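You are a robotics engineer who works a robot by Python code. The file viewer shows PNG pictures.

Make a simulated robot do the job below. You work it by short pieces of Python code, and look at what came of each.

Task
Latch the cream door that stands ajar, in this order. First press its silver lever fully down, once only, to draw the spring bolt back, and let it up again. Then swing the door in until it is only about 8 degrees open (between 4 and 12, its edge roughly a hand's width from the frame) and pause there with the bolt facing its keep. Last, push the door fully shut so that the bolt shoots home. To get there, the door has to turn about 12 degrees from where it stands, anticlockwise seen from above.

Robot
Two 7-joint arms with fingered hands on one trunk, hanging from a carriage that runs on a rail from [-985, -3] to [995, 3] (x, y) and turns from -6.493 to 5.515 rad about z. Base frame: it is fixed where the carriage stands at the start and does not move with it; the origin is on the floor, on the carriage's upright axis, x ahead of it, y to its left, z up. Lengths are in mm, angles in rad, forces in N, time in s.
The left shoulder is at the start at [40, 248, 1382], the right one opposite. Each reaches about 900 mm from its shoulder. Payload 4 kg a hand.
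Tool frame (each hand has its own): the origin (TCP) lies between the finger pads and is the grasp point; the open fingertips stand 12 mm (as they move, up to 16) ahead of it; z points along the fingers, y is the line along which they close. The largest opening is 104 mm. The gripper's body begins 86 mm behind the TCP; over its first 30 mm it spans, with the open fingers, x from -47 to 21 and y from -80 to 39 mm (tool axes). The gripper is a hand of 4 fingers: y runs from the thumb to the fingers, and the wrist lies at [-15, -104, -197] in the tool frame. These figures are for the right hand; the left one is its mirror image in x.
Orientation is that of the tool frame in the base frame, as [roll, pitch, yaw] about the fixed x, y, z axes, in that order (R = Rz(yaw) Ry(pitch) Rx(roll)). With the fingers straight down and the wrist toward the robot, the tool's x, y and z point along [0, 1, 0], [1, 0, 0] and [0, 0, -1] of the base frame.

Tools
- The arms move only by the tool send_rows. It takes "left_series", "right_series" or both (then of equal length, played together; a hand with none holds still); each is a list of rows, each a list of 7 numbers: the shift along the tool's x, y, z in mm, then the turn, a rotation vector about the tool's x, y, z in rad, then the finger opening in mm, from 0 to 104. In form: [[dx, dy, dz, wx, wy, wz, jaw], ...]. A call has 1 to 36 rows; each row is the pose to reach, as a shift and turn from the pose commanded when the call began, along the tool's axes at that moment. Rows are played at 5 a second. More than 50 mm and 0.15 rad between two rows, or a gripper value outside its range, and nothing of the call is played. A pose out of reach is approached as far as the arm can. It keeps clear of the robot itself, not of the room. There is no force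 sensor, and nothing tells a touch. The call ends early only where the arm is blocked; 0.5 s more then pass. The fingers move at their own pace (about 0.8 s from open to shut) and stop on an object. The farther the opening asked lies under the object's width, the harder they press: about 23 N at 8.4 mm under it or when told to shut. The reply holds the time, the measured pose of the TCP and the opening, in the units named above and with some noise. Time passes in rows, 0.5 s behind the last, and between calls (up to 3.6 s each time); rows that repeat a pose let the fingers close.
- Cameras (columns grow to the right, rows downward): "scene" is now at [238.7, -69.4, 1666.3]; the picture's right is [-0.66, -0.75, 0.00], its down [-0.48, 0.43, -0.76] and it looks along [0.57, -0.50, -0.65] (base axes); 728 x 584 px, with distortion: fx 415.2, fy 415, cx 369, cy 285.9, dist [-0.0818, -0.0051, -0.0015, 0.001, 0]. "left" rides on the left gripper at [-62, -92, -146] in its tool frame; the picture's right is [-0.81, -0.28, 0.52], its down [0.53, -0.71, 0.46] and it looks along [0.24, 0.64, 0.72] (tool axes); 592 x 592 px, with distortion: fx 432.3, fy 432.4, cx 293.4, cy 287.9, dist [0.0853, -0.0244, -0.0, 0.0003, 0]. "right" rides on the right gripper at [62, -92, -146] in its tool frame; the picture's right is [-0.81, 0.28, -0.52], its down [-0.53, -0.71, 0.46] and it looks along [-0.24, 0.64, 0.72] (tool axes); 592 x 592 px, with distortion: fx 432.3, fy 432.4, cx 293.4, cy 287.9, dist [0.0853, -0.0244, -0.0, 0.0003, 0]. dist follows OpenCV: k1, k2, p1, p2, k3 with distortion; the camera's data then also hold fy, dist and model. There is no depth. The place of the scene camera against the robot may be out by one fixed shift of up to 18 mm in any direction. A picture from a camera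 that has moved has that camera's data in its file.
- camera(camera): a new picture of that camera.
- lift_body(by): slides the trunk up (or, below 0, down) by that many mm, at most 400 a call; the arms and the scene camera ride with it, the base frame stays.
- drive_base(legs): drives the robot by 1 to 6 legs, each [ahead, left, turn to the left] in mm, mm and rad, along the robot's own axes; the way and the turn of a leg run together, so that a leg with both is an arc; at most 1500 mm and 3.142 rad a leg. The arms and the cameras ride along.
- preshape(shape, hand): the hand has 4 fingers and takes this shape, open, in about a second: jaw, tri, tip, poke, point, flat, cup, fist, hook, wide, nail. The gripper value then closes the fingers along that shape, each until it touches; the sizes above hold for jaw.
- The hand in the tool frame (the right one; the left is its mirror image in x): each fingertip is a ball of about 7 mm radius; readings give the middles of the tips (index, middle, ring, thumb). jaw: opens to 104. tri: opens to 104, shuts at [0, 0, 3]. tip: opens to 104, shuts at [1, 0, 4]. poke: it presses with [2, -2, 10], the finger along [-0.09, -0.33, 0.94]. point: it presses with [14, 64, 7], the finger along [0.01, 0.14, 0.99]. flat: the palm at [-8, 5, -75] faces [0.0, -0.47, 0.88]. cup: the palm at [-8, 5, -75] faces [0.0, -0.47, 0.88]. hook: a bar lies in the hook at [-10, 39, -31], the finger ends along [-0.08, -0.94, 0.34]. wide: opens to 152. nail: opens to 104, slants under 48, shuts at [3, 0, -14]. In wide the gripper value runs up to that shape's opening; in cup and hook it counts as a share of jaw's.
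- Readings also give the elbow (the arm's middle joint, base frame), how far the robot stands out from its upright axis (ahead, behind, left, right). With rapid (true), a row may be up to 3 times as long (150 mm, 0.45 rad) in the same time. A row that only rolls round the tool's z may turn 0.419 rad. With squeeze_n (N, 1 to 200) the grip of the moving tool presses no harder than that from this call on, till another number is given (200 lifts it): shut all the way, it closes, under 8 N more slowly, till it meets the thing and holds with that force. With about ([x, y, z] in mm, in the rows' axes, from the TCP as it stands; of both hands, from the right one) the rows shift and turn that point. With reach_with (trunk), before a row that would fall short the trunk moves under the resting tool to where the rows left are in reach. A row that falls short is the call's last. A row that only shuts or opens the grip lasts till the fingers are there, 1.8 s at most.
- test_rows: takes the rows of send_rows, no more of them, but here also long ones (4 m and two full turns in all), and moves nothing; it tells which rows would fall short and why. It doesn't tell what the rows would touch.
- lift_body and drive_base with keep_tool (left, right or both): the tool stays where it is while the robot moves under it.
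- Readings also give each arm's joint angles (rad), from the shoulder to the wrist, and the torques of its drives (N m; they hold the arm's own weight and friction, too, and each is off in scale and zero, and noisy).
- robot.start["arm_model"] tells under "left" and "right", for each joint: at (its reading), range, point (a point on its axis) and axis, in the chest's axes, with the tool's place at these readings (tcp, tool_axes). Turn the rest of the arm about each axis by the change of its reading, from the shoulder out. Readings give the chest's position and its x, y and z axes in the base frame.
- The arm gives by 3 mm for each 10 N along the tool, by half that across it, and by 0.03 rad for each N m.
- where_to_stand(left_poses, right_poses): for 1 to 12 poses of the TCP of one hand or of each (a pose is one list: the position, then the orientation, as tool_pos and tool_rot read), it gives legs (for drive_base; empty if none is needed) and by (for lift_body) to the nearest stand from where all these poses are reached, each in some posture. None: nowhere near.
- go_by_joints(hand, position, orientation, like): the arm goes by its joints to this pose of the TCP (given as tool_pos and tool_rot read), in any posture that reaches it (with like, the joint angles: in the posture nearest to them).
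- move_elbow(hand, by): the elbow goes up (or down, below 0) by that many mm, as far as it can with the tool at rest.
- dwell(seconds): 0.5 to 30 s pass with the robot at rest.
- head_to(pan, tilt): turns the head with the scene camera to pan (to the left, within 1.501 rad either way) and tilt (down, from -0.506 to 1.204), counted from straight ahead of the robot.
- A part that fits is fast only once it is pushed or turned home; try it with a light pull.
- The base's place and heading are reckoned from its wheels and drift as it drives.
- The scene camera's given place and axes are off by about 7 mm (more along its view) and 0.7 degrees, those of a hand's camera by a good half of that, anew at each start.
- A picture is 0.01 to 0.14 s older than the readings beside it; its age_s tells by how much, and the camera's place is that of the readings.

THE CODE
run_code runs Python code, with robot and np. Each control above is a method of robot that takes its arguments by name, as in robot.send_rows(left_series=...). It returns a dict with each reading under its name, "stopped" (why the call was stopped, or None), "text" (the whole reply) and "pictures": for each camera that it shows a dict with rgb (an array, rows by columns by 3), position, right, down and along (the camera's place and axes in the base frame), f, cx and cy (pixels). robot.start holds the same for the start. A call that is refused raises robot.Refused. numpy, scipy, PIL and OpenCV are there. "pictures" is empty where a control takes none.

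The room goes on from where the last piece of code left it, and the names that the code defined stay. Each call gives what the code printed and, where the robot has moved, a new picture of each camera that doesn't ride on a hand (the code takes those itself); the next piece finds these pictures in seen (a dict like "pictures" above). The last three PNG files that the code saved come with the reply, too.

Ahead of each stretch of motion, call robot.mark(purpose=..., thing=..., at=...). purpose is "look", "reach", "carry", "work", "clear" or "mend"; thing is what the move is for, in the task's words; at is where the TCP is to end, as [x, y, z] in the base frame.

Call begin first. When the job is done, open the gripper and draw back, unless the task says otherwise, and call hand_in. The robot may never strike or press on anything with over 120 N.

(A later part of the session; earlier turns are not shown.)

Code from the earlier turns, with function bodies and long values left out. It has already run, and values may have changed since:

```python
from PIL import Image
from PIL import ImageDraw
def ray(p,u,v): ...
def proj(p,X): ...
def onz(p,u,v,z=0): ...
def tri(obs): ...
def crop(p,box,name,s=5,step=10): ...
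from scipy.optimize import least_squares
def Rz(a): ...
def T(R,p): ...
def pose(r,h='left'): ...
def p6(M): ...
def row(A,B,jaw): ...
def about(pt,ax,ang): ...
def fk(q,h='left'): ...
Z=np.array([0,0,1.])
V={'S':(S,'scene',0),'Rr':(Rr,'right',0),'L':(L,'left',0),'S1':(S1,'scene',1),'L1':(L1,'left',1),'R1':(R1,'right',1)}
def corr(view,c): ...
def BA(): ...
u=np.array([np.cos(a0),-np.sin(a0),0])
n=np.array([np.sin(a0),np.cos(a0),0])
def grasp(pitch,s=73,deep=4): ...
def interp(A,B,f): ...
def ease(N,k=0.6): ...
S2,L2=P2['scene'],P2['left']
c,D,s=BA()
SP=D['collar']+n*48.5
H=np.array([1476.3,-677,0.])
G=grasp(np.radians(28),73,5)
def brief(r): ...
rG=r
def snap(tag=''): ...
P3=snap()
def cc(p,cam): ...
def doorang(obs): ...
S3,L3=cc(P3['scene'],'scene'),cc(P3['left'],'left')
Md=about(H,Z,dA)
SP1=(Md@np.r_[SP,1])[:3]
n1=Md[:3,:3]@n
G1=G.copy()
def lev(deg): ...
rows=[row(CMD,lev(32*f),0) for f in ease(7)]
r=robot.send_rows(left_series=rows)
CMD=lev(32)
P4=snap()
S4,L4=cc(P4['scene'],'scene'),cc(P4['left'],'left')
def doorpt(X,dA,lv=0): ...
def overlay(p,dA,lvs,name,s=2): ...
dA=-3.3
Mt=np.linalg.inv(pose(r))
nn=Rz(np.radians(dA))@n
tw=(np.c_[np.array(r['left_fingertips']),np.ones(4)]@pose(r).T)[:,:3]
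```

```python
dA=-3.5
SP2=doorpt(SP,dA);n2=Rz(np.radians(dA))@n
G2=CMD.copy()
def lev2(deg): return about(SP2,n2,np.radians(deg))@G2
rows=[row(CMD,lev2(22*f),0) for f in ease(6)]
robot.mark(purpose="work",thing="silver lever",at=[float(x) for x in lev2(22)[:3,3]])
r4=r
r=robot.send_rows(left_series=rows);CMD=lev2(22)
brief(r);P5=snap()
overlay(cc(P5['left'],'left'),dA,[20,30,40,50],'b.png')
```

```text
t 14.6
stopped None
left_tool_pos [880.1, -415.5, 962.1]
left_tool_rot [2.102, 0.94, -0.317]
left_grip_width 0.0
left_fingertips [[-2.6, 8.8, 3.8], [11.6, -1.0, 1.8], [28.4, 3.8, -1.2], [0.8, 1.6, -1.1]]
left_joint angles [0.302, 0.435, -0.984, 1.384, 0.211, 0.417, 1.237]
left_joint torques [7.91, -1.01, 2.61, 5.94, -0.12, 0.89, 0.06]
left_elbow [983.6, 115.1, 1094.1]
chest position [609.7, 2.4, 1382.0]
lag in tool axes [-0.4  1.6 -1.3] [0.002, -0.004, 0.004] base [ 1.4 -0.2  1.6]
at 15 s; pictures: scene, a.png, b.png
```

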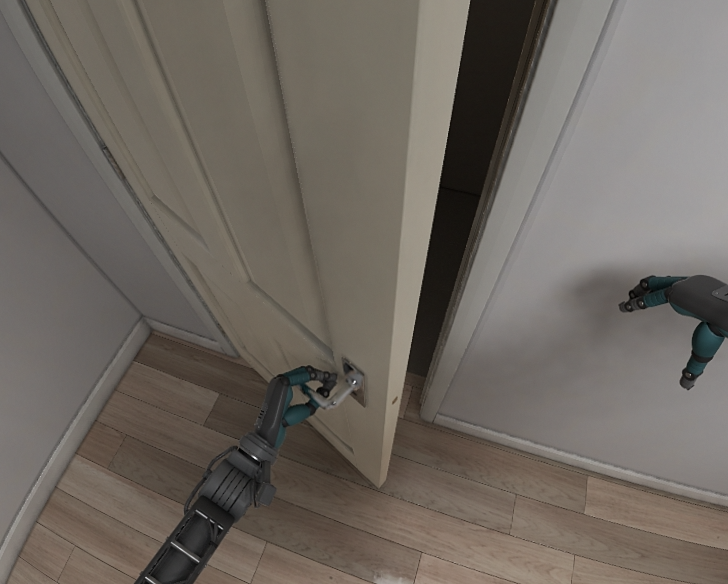

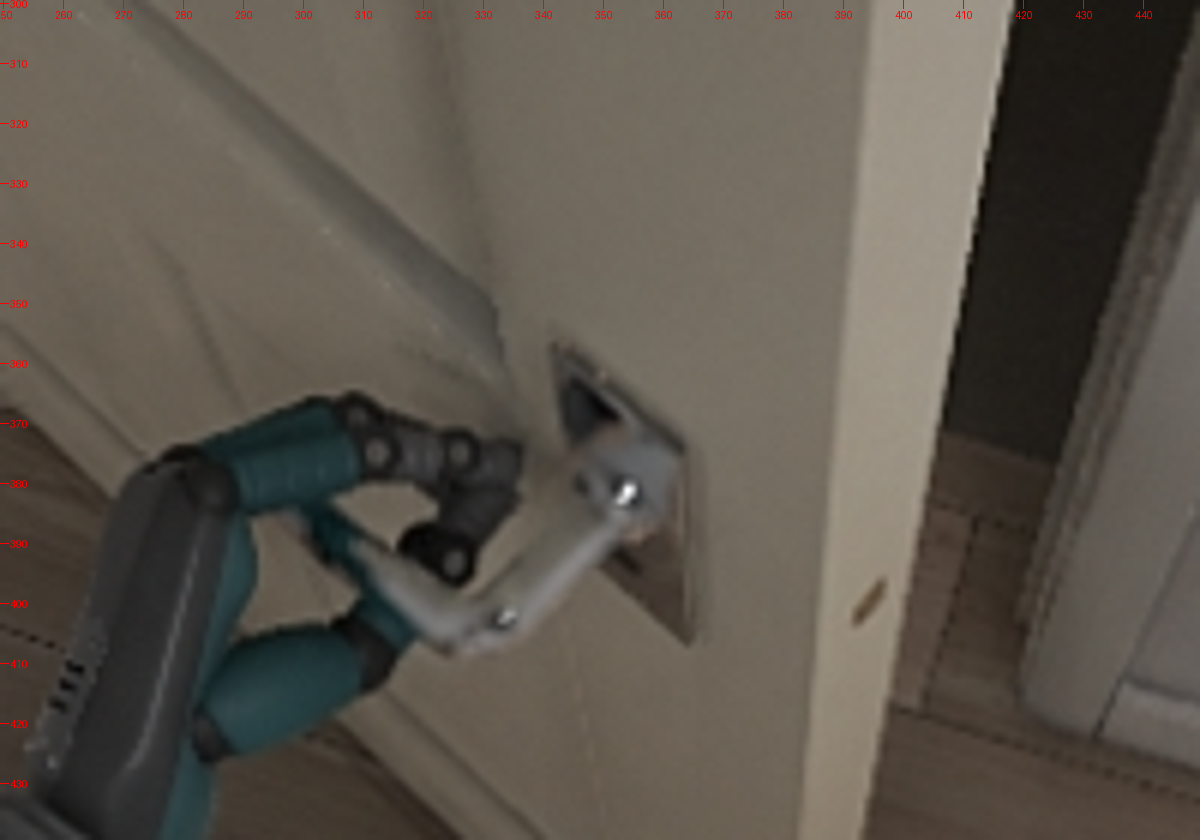

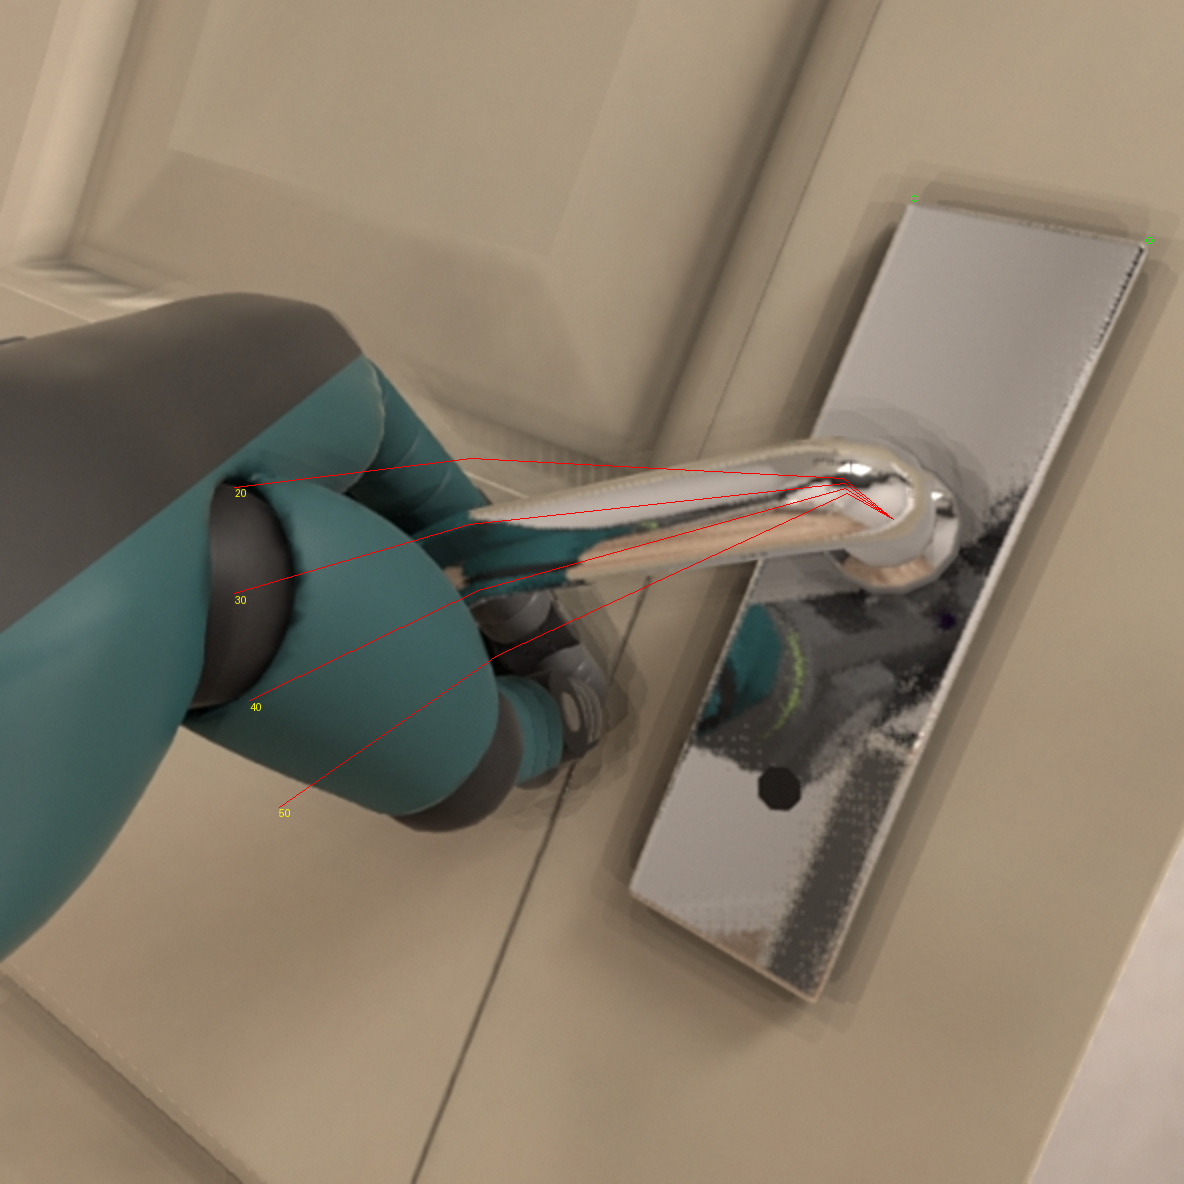

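```python
rows=[row(CMD,lev2(22+6*f),0) for f in ease(3)]
robot.mark(purpose="work",thing="silver lever",at=[float(x) for x in lev2(28)[:3,3]])
r5=r
r=robot.send_rows(left_series=rows);CMD=lev2(28)
brief(r);P6=snap()
overlay(cc(P6['left'],'left'),dA,[30,35,40,45],'b.png')
```

```text
t 15.6
stopped None
left_tool_pos [873.4, -415.0, 956.0]
left_tool_rot [2.125, 1.037, -0.298]
left_grip_width 0.0
left_fingertips [[-2.6, 8.8, 3.8], [11.6, -1.0, 1.8], [28.4, 3.8, -1.2], [0.8, 1.6, -1.1]]
left_joint angles [0.3, 0.426, -1.0, 1.375, 0.246, 0.405, 1.293]
left_joint torques [7.19, -0.25, 1.57, 5.65, -0.21, 0.44, 0.12]
left_elbow [978.0, 113.0, 1095.8]
chest position [609.7, 2.2, 1382.1]
lag in tool axes [1.3 1.6 1.2] [0.004, 0.002, 0.009] base [ 0.7 -2.2 -0.8]
at 16 s; pictures: scene, a.png, b.png
```

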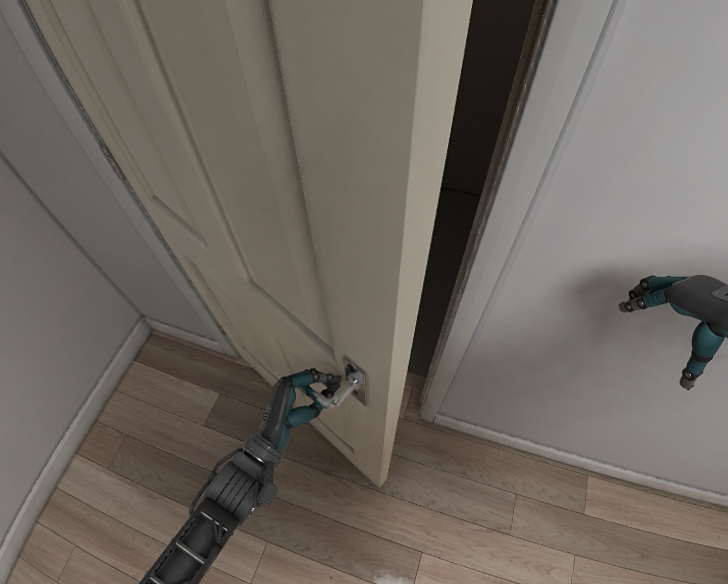

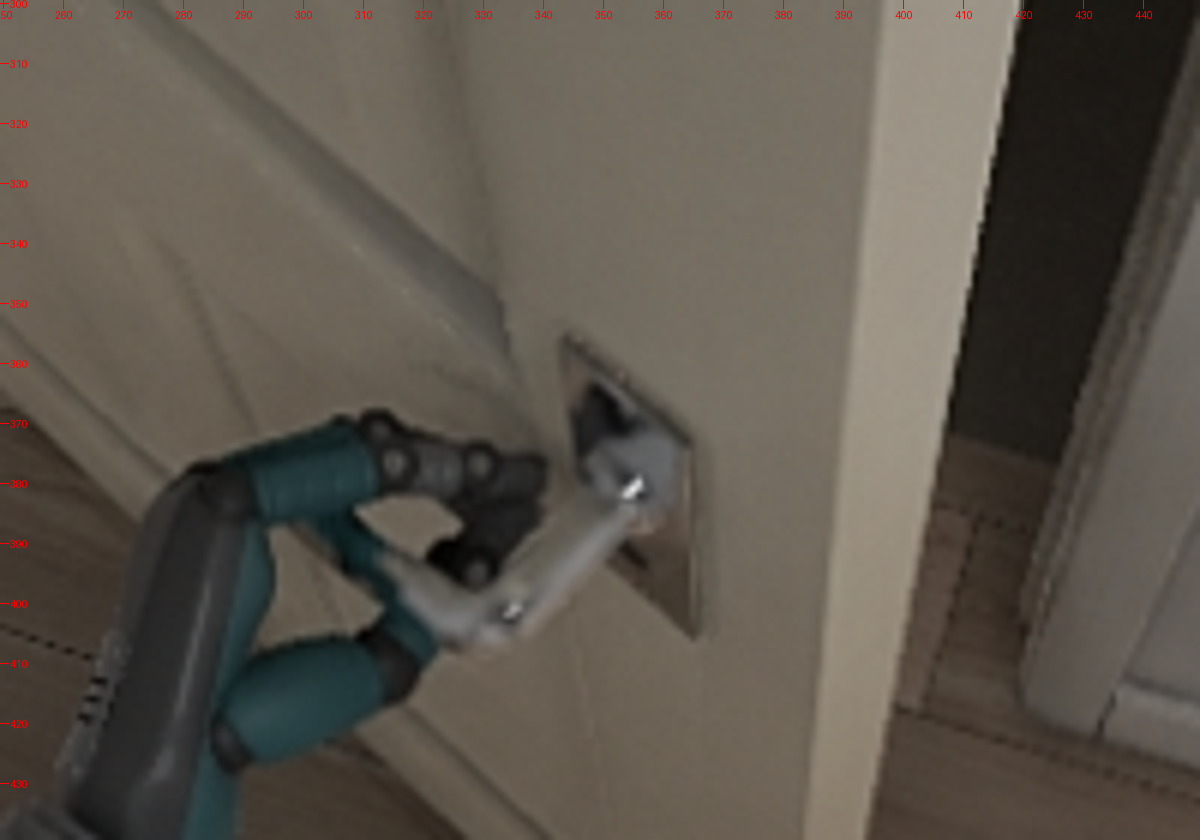

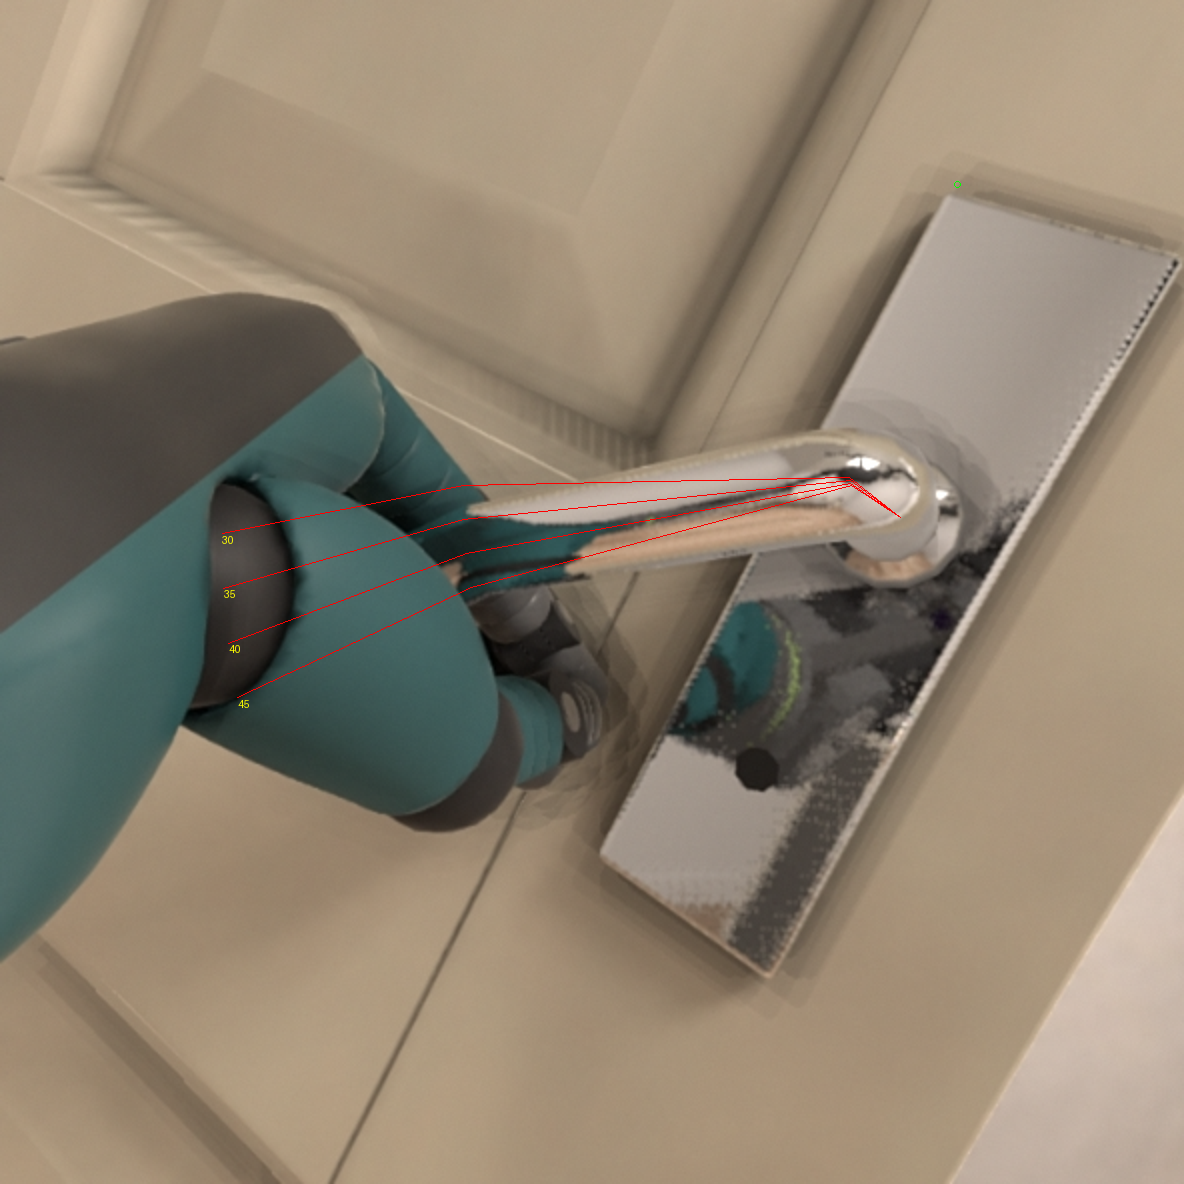

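```python
def tipsdoor(r,dA,M=None):
    M=pose(r) if M is None else M
    tw=(np.c_[np.array(r['left_fingertips']),np.ones(4)]@M.T)[:,:3]
    Q=Rz(np.radians(dA));return (tw-doorpt(SP,dA))@np.array([Q@u,Q@n,Z]).T
print(tipsdoor(r,-3.3));print(tipsdoor(r,-3.3,about(SP2,n2,np.radians(6))@pose(r)))
# force at the tool from torque changes against a free pose, with a simple link-mass gravity model
def jac(q):
    M,pts,axs=fk(q);return M,pts,axs,np.array([np.r_[np.cross(a,(M[:3,3]-p)/1000),a] for a,p in zip(axs,pts)])
def gravbasis(q):
    M,pts,axs,J=jac(q)
    coms=[((pts[1]+pts[3])/2,3),(pts[3],4),((pts[3]+pts[5])/2,5),(pts[5],6),((M@[0,-40,-110,1])[:3],7)]
    return np.array([[ (np.cross(axs[j],(cm-pts[j])/1000)@Z*9.81 if j<k else 0) for cm,k in coms] for j in range(7)])
free=[([0.634,0.145,-0.846,2.084,0.094,-1.965,0.888],[12.58,-4.55,3.9,4.83,-0.6,0.52,0.03]),([0.234,0.668,-0.82,1.754,-0.108,0.398,0.738],[9.6,2.79,4.76,7.0,0.2,0.7,0.1])]
from scipy.optimize import nnls
ms,res=nnls(np.vstack([gravbasis(q) for q,t in free]),np.concatenate([t for q,t in free]));print(ms,res)
def force(r):
    q=r['left_joint angles'];t=np.array(r['left_joint torques'])-gravbasis(q)@ms-(np.array(free[1][1])-gravbasis(free[1][0])@ms)
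    J=jac(q)[3][:,:3];F=np.linalg.lstsq(J,t,rcond=None)[0]
    return np.array(r['chest axes']).T@F
for x in (rG,r4,r5,r): print('hand pushes with',force(x))
```

```text
[[ 38.4 -48.8 -59.4]
 [ 38.7 -41.9 -75.3]
 [ 52.  -40.6 -86.9]
 [ 36.3 -41.  -64.1]]
[[ 32.  -48.8 -63.1]
 [ 30.6 -41.9 -78.9]
 [ 42.7 -40.5 -91.9]
 [ 29.4 -41.  -67.6]]
[0.  2.5 0.  1.2 0.9] 1.422319704196244
hand pushes with [1.5 1.  5.9]
hand pushes with [-0.4 -1.4 -2.2]
hand pushes with [-2.2 -0.8 -3.2]
hand pushes with [-2.3  0.9 -4. ]
at 16 s; pictures: none, as the robot has not moved
```

```python
rows=[row(CMD,lev2(28+6.5*f),0) for f in ease(3)]
robot.mark(purpose="work",thing="silver lever",at=[float(x) for x in lev2(34.5)[:3,3]])
r6=r
r=robot.send_rows(left_series=rows);CMD=lev2(34.5)
brief(r);print(force(r));print(tipsdoor(r,-3.3));P7=snap()
overlay(cc(P7['left'],'left'),-3.4,[35,40,45,50],'b.png')
```

```text
t 16.6
stopped None
left_tool_pos [874.0, -413.3, 959.1]
left_tool_rot [2.152, 1.13, -0.273]
left_grip_width 0.0
left_fingertips [[-2.6, 8.8, 3.8], [11.6, -1.0, 1.8], [27.4, 7.0, -0.9], [0.8, 1.6, -1.1]]
left_joint angles [0.3, 0.436, -1.011, 1.396, 0.283, 0.377, 1.351]
left_joint torques [1.63, -0.36, -3.37, 3.61, -0.6, -0.82, 0.27]
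left_elbow [982.1, 116.1, 1092.8]
chest position [610.5, 1.0, 1382.6]
lag in tool axes [-1.7  9.2 -4.7] [0.003, 0.013, 0.025] base [ 8.1 -3.4  5.6]
[ -8.    2.7 -11.3]
[[ 38.7 -47.  -56.7]
 [ 37.5 -40.1 -72.6]
 [ 51.8 -40.5 -83.4]
 [ 36.2 -39.2 -61.2]]
at 17 s; pictures: scene, a.png, b.png
```

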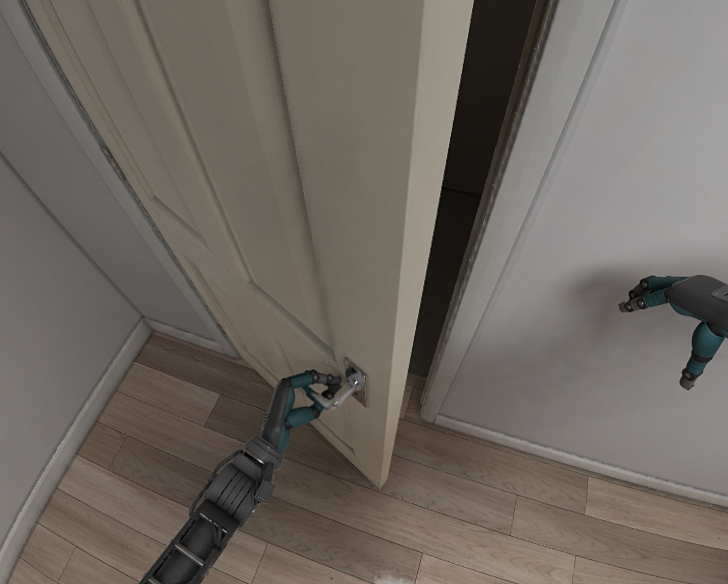

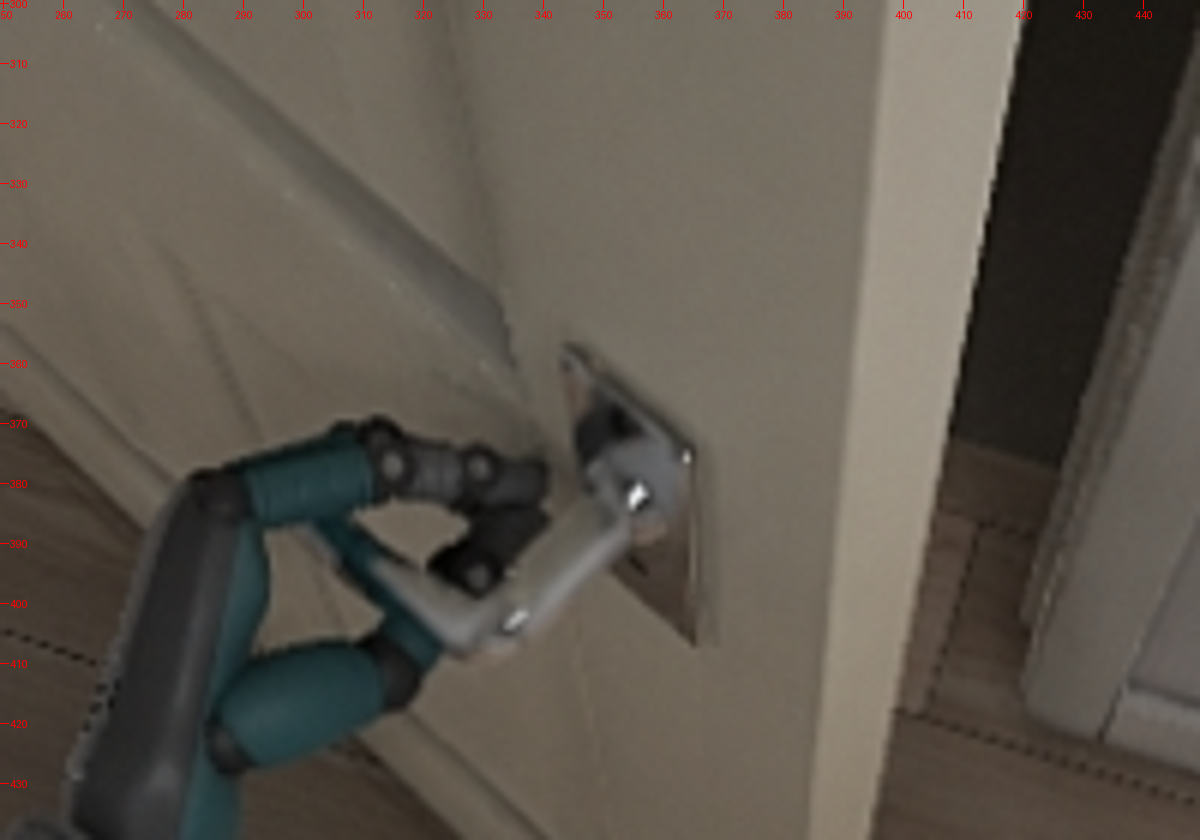

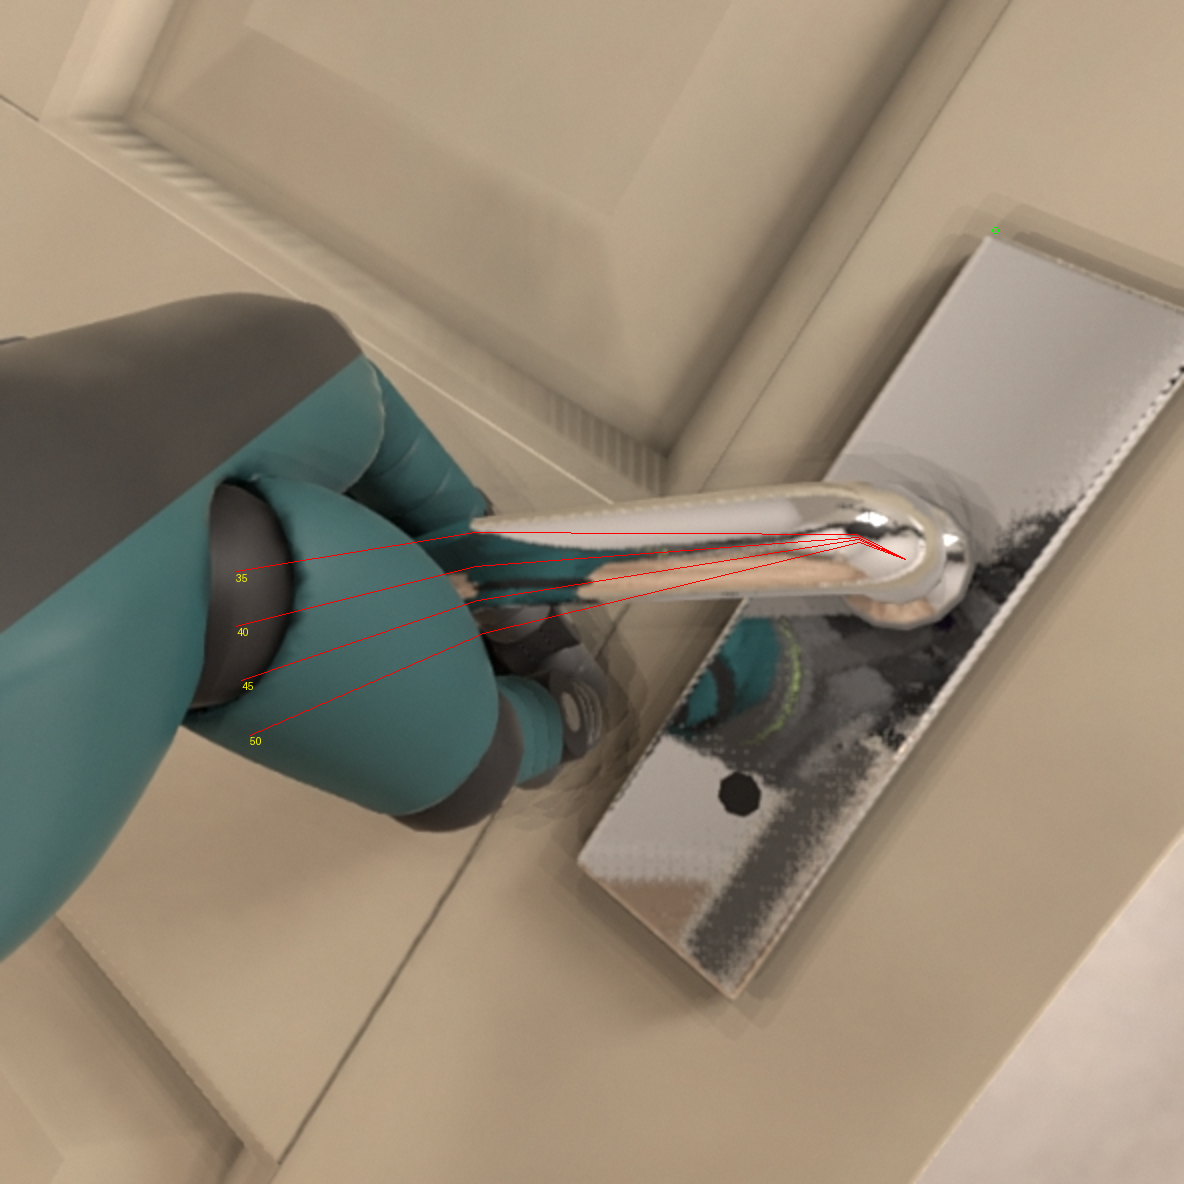

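```python
S7=cc(P7['scene'],'scene');box=(255,350,375,440);sc=10
im=crop(P7['scene'],box,'a.png',sc,10);d=ImageDraw.Draw(im);M=pose(r)
def px(p,X): return tuple((proj(p,X)[0]-box[:2]+.5)*sc)
for y in range(-40,41,10):
    for z in range(-80,11,10):
        a,b=px(S7,(M@[-3,y,z,1])[:3]);d.ellipse([a-2,b-2,a+2,b+2],fill=(255,255,0))
        if y%20==0 and z%20==0: d.text((a+3,b),f'{y},{z}',fill=(255,80,80))
im.save('a.png')
# panel edges on the door face
def onface(p,uu,vv,dA,off=-56):
    Q=Rz(np.radians(dA));o,dd=ray(p,uu,vv);nn=Q@n;X=o+dd*((doorpt(SP,dA)+nn*off-o)@nn)/(dd@nn)
    return (X-doorpt(SP,dA))@np.array([Q@u,nn,Z]).T
L2c=cc(L2,'left')
print('panel corner',onface(L2c,864/2,797/2,0),onface(L2c,277/2,1110/2,0),'inner',onface(L2c,625/2,715/2,0),onface(L2c,815/2,782/2,0))
```

```text
panel corner [ 43.1 -56.  -21.6] [281.5 -56.  -20.2] inner [ 96.  -56.   35.3] [ 53.3 -56.  -11.4]
at 17 s; pictures: a.png
```

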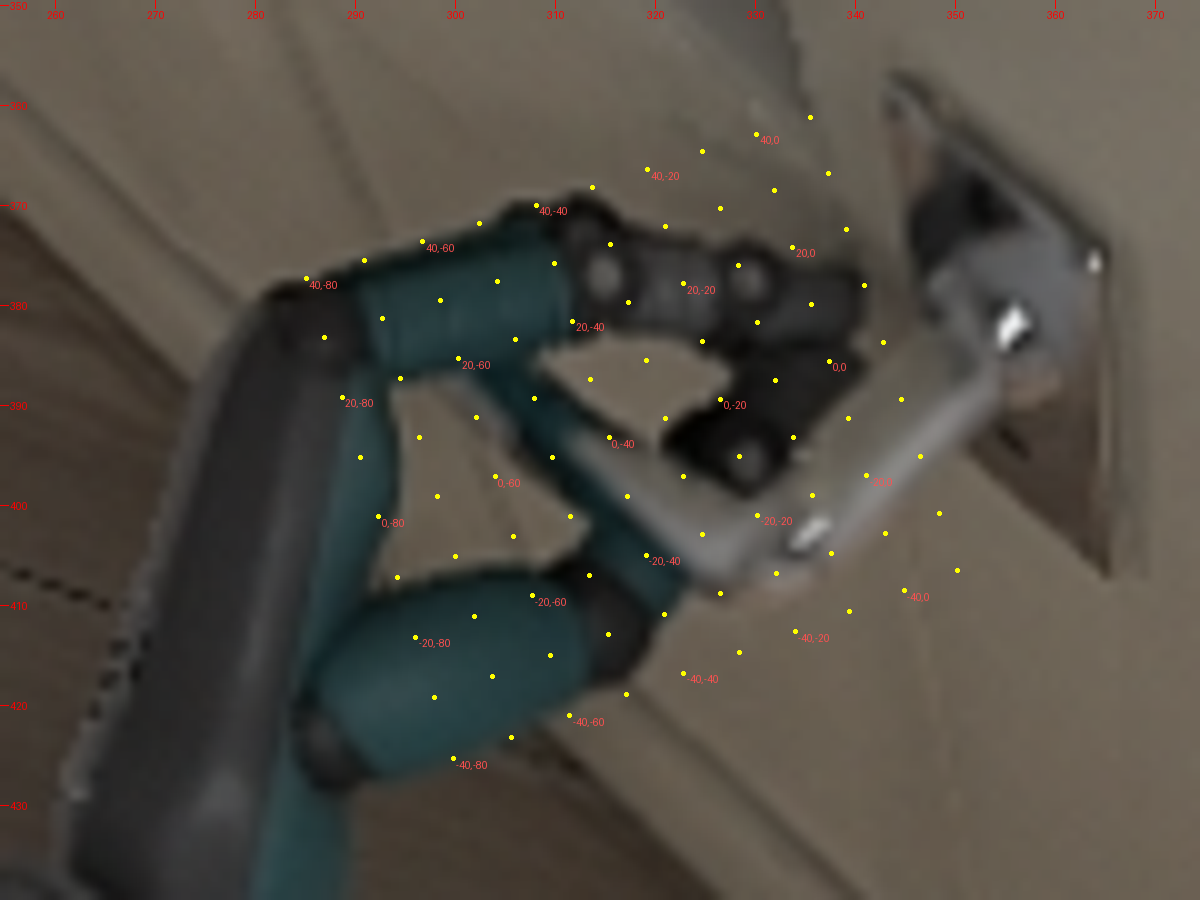

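```python
dA=-3.3;SP3=doorpt(SP,dA);Q=Rz(np.radians(dA));n3=Q@n;u3=Q@u
pt=np.radians(35);z=-n3*np.cos(pt)-Z*np.sin(pt);y=-n3*np.sin(pt)+Z*np.cos(pt)
RF=np.array([np.cross(y,z),y,z]).T
F=T(RF,SP3+u3*70-n3*48.5-Z*28-RF@np.array([-2.6,8.8,3.8]))
Rel0=about(SP2,n2,np.radians(-40))@CMD
path=[]
for f in ease(12):
    th=40*(1-f);M=about(SP2,n2,np.radians(th))@interp(Rel0,F,f);path.append(M)
    Mi=np.linalg.inv(M)
    print(round(th),[(Mi@np.r_[doorpt(D[k],dA,th),1])[:3] for k in ['bend','tip']],tipsdoor(r,dA,M)[0])
rows=[row(CMD,M,0) for M in path]
t=robot.test_rows(left_series=rows+[row(CMD,about(H,Z,np.radians(x))@F,0) for x in (5,10,15,20,23,25)]);print(t['text'])
if 'every row' in t['text']:
    robot.mark(purpose="work",thing="silver lever",at=[float(x) for x in F[:3,3]])
    r7=r;r=robot.send_rows(left_series=rows);CMD=F.copy()
    brief(r);print(force(r));print(tipsdoor(r,dA));P8=snap()
    overlay(cc(P8['left'],'left'),dA,[0,5,10],'b.png')
```

```text
38 [array([-14.9,  11.1, -53.8]), array([ 35. ,  32.5, -55.9])] [ 32.3 -47.1 -61.6]
36 [array([-14.5,  10.7, -54. ]), array([ 36. ,  30.6, -55.6])] [ 35.5 -47.2 -60.3]
32 [array([-14. ,  10.1, -54.2]), array([ 37.2,  28.2, -55.2])] [ 39.5 -47.4 -58.3]
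28 [array([-13.4,   9.5, -54.5]), array([ 38.5,  25.5, -54.7])] [ 43.8 -47.5 -55.8]
24 [array([-12.9,   8.8, -54.7]), array([ 39.7,  22.6, -54.1])] [ 48.4 -47.7 -52.7]
20 [array([-12.3,   8.1, -54.9]), array([ 40.8,  19.5, -53.4])] [ 52.9 -47.8 -49.1]
16 [array([-11.8,   7.5, -55.2]), array([ 41.7,  16.4, -52.6])] [ 57.2 -48.  -45.2]
12 [array([-11.4,   6.9, -55.4]), array([ 42.4,  13.5, -51.9])] [ 61.  -48.1 -41. ]
8 [array([-11.1,   6.4, -55.6]), array([ 42.9,  10.9, -51.2])] [ 64.2 -48.3 -37. ]
4 [array([-10.8,   5.9, -55.8]), array([ 43.2,   8.6, -50.5])] [ 66.8 -48.4 -33.3]
2 [array([-10.6,   5.6, -55.9]), array([ 43.4,   6.8, -50. ])] [ 68.8 -48.4 -30.2]
0 [array([-10.4,   5.4, -56. ]), array([ 43.5,   5.6, -49.6])] [ 70.  -48.5 -28. ]
left hand would fall short: row 17, 18 (row 17: the arm is stretched; short by 8.0 mm and 0.017 rad; the last pose is in reach with the trunk moved by -50.0 mm; with reach_with the robot looks for a place from which the rows are in reach)
left fingertips at the last pose, as now bent (base frame): [[856.0, -701.0, 991.0], [869.0, -693.0, 984.0], [885.0, -695.0, 993.0], [858.0, -693.0, 988.0]]
at 17 s; pictures: scene
```

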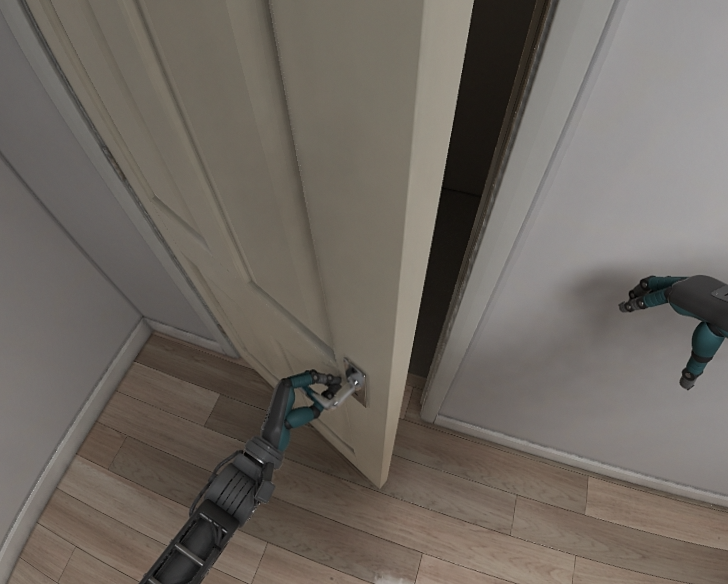

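```python
robot.mark(purpose="work",thing="silver lever",at=[float(x) for x in F[:3,3]])
r7=r;r=robot.send_rows(left_series=rows);CMD=F.copy()
brief(r);print(force(r));print(tipsdoor(r,dA));P8=snap()
overlay(cc(P8['left'],'left'),dA,[0,5,10],'b.png')
```

```text
t 19.5
stopped None
left_tool_pos [909.8, -427.9, 986.9]
left_tool_rot [2.184, 0.003, -0.395]
left_grip_width 0.0
left_fingertips [[-2.6, 8.8, 3.8], [11.6, -1.0, 1.8], [28.0, 6.4, -2.0], [0.8, 1.6, -1.1]]
left_joint angles [0.431, 0.52, -1.007, 1.473, -0.194, 0.4, 0.824]
left_joint torques [11.79, -0.01, 5.62, 6.15, 0.38, 0.72, 0.08]
left_elbow [1020.9, 108.7, 1120.8]
chest position [608.8, 2.1, 1381.3]
lag in tool axes [ 0.2 -1.1 -0.7] [0.002, -0.001, -0.003] base [ 0.6  1.  -0.5]
[ 0.  -2.8 -1. ]
[[ 70.2 -47.4 -28.5]
 [ 84.4 -40.1 -35.4]
 [100.8 -41.2 -27.2]
 [ 73.6 -39.2 -31.6]]
at 19 s; pictures: scene, a.png, b.png
```

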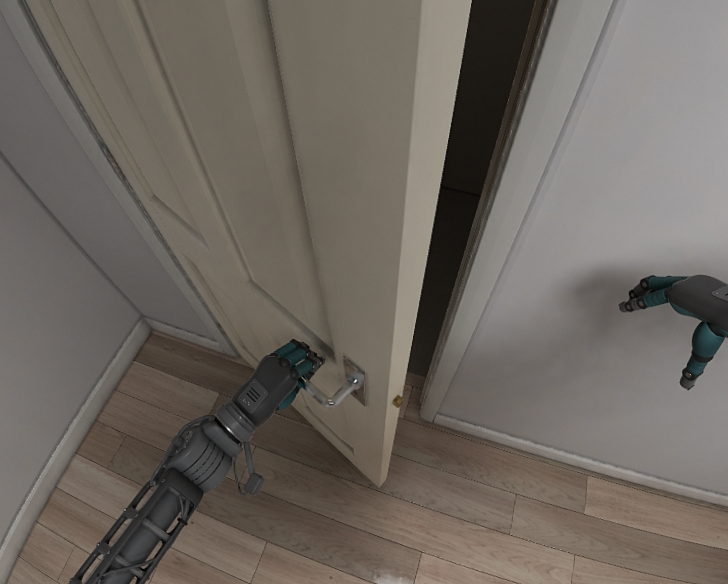

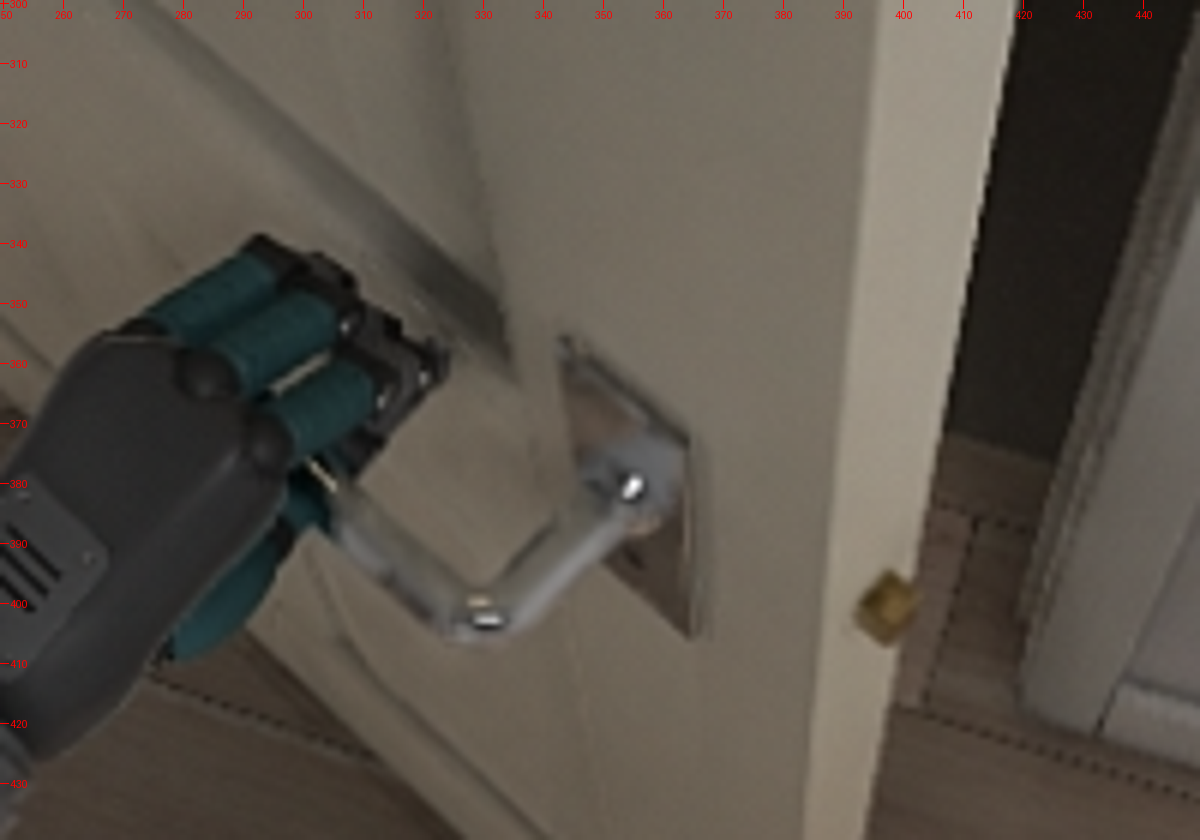

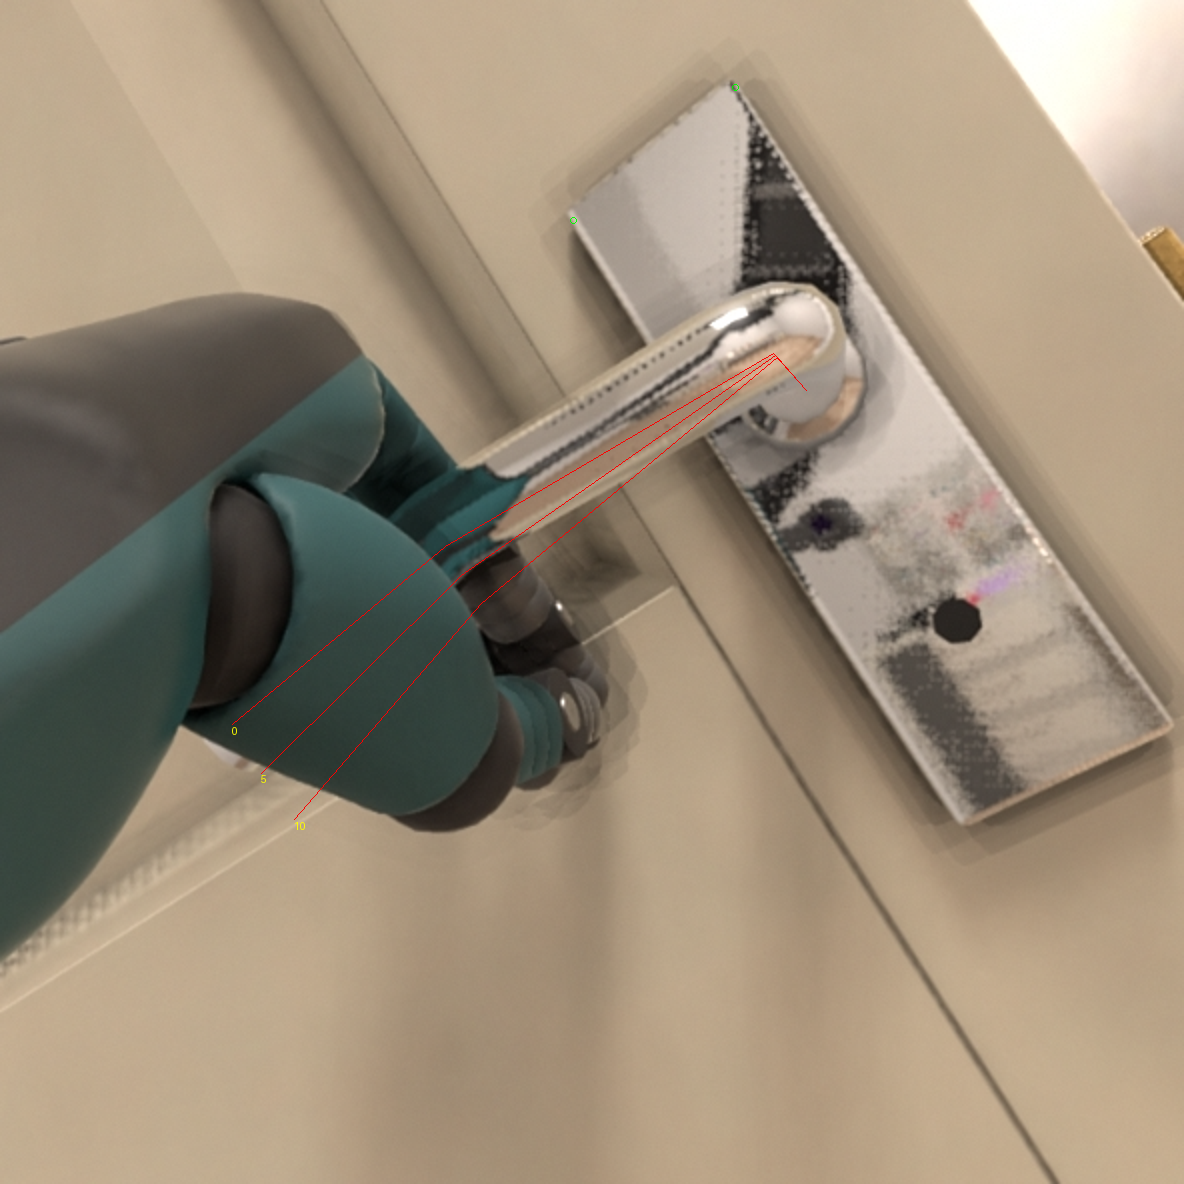

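```python
def sw(a): return about(H,Z,np.radians(a+3.3))@F   # a: door's turn from where it stood at the start
rows=[row(CMD,sw(-3.3+(11.7+3.3)*f),0) for f in ease(16,0.9)]
print(robot.test_rows(left_series=rows)['text'])
robot.mark(purpose="work",thing="cream door",at=[float(x) for x in sw(11.7)[:3,3]])
r8=r;r=robot.send_rows(left_series=rows);CMD=sw(11.7)
brief(r);print(force(r))
r=robot.dwell(seconds=2)
P9={k:robot.camera(camera=k)['pictures'][k] for k in ['scene','left','right']}
crop(P9['scene'],(300,220,500,460),'a.png',4,10)
overlay(cc(P9['left'],'left'),11.7,[0],'b.png')
Image.fromarray(P9['right']['rgb']).save('c.png')
S9=cc(P9['scene'],'scene')
for a in (10,12,14): print(a,{k:proj(S9,doorpt(D[k],a))[0] for k in ['plL','plR','collar','bolt','ff']})
```

```text
every row is in reach
left fingertips at the last pose, as now bent (base frame): [[861.0, -593.0, 991.0], [876.0, -587.0, 984.0], [892.0, -591.0, 993.0], [865.0, -585.0, 988.0]]
t 22.9
stopped None
left_tool_pos [865.3, -585.1, 985.6]
left_tool_rot [2.182, 0.001, -0.137]
left_grip_width 0.0
left_fingertips [[-2.8, 8.3, 3.8], [11.6, -1.0, 1.8], [28.0, 6.4, -2.0], [1.5, 2.5, 0.4]]
left_joint angles [0.475, -0.045, -0.791, 1.012, -0.248, 0.246, 0.545]
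left_joint torques [14.49, -7.55, 2.18, 7.43, 0.08, 0.88, -0.02]
left_elbow [904.7, -25.2, 1104.3]
chest position [608.7, 2.2, 1381.3]
lag in tool axes [ 1.1 -1.   1.7] [0.0, -0.003, 0.001] base [ 1.  -1.  -1.8]
[-0.4 -8.1 -2.5]
10 {'plL': array([399.9, 281.6]), 'plR': array([422.8, 291.5]), 'collar': array([407.8, 306.9]), 'bolt': array([450.2, 317.7]), 'ff': array([404.5, 446.4])}
12 {'plL': array([405.8, 271. ]), 'plR': array([428.7, 279.9]), 'collar': array([413.4, 296.2]), 'bolt': array([455. , 305.8]), 'ff': array([407.3, 440. ])}
14 {'plL': array([411. , 260.5]), 'plR': array([433.9, 268.5]), 'collar': array([418.4, 285.7]), 'bolt': array([459.1, 294.1]), 'ff': array([409.8, 433.5])}
at 25 s; pictures: scene, a.png, b.png, c.png
```

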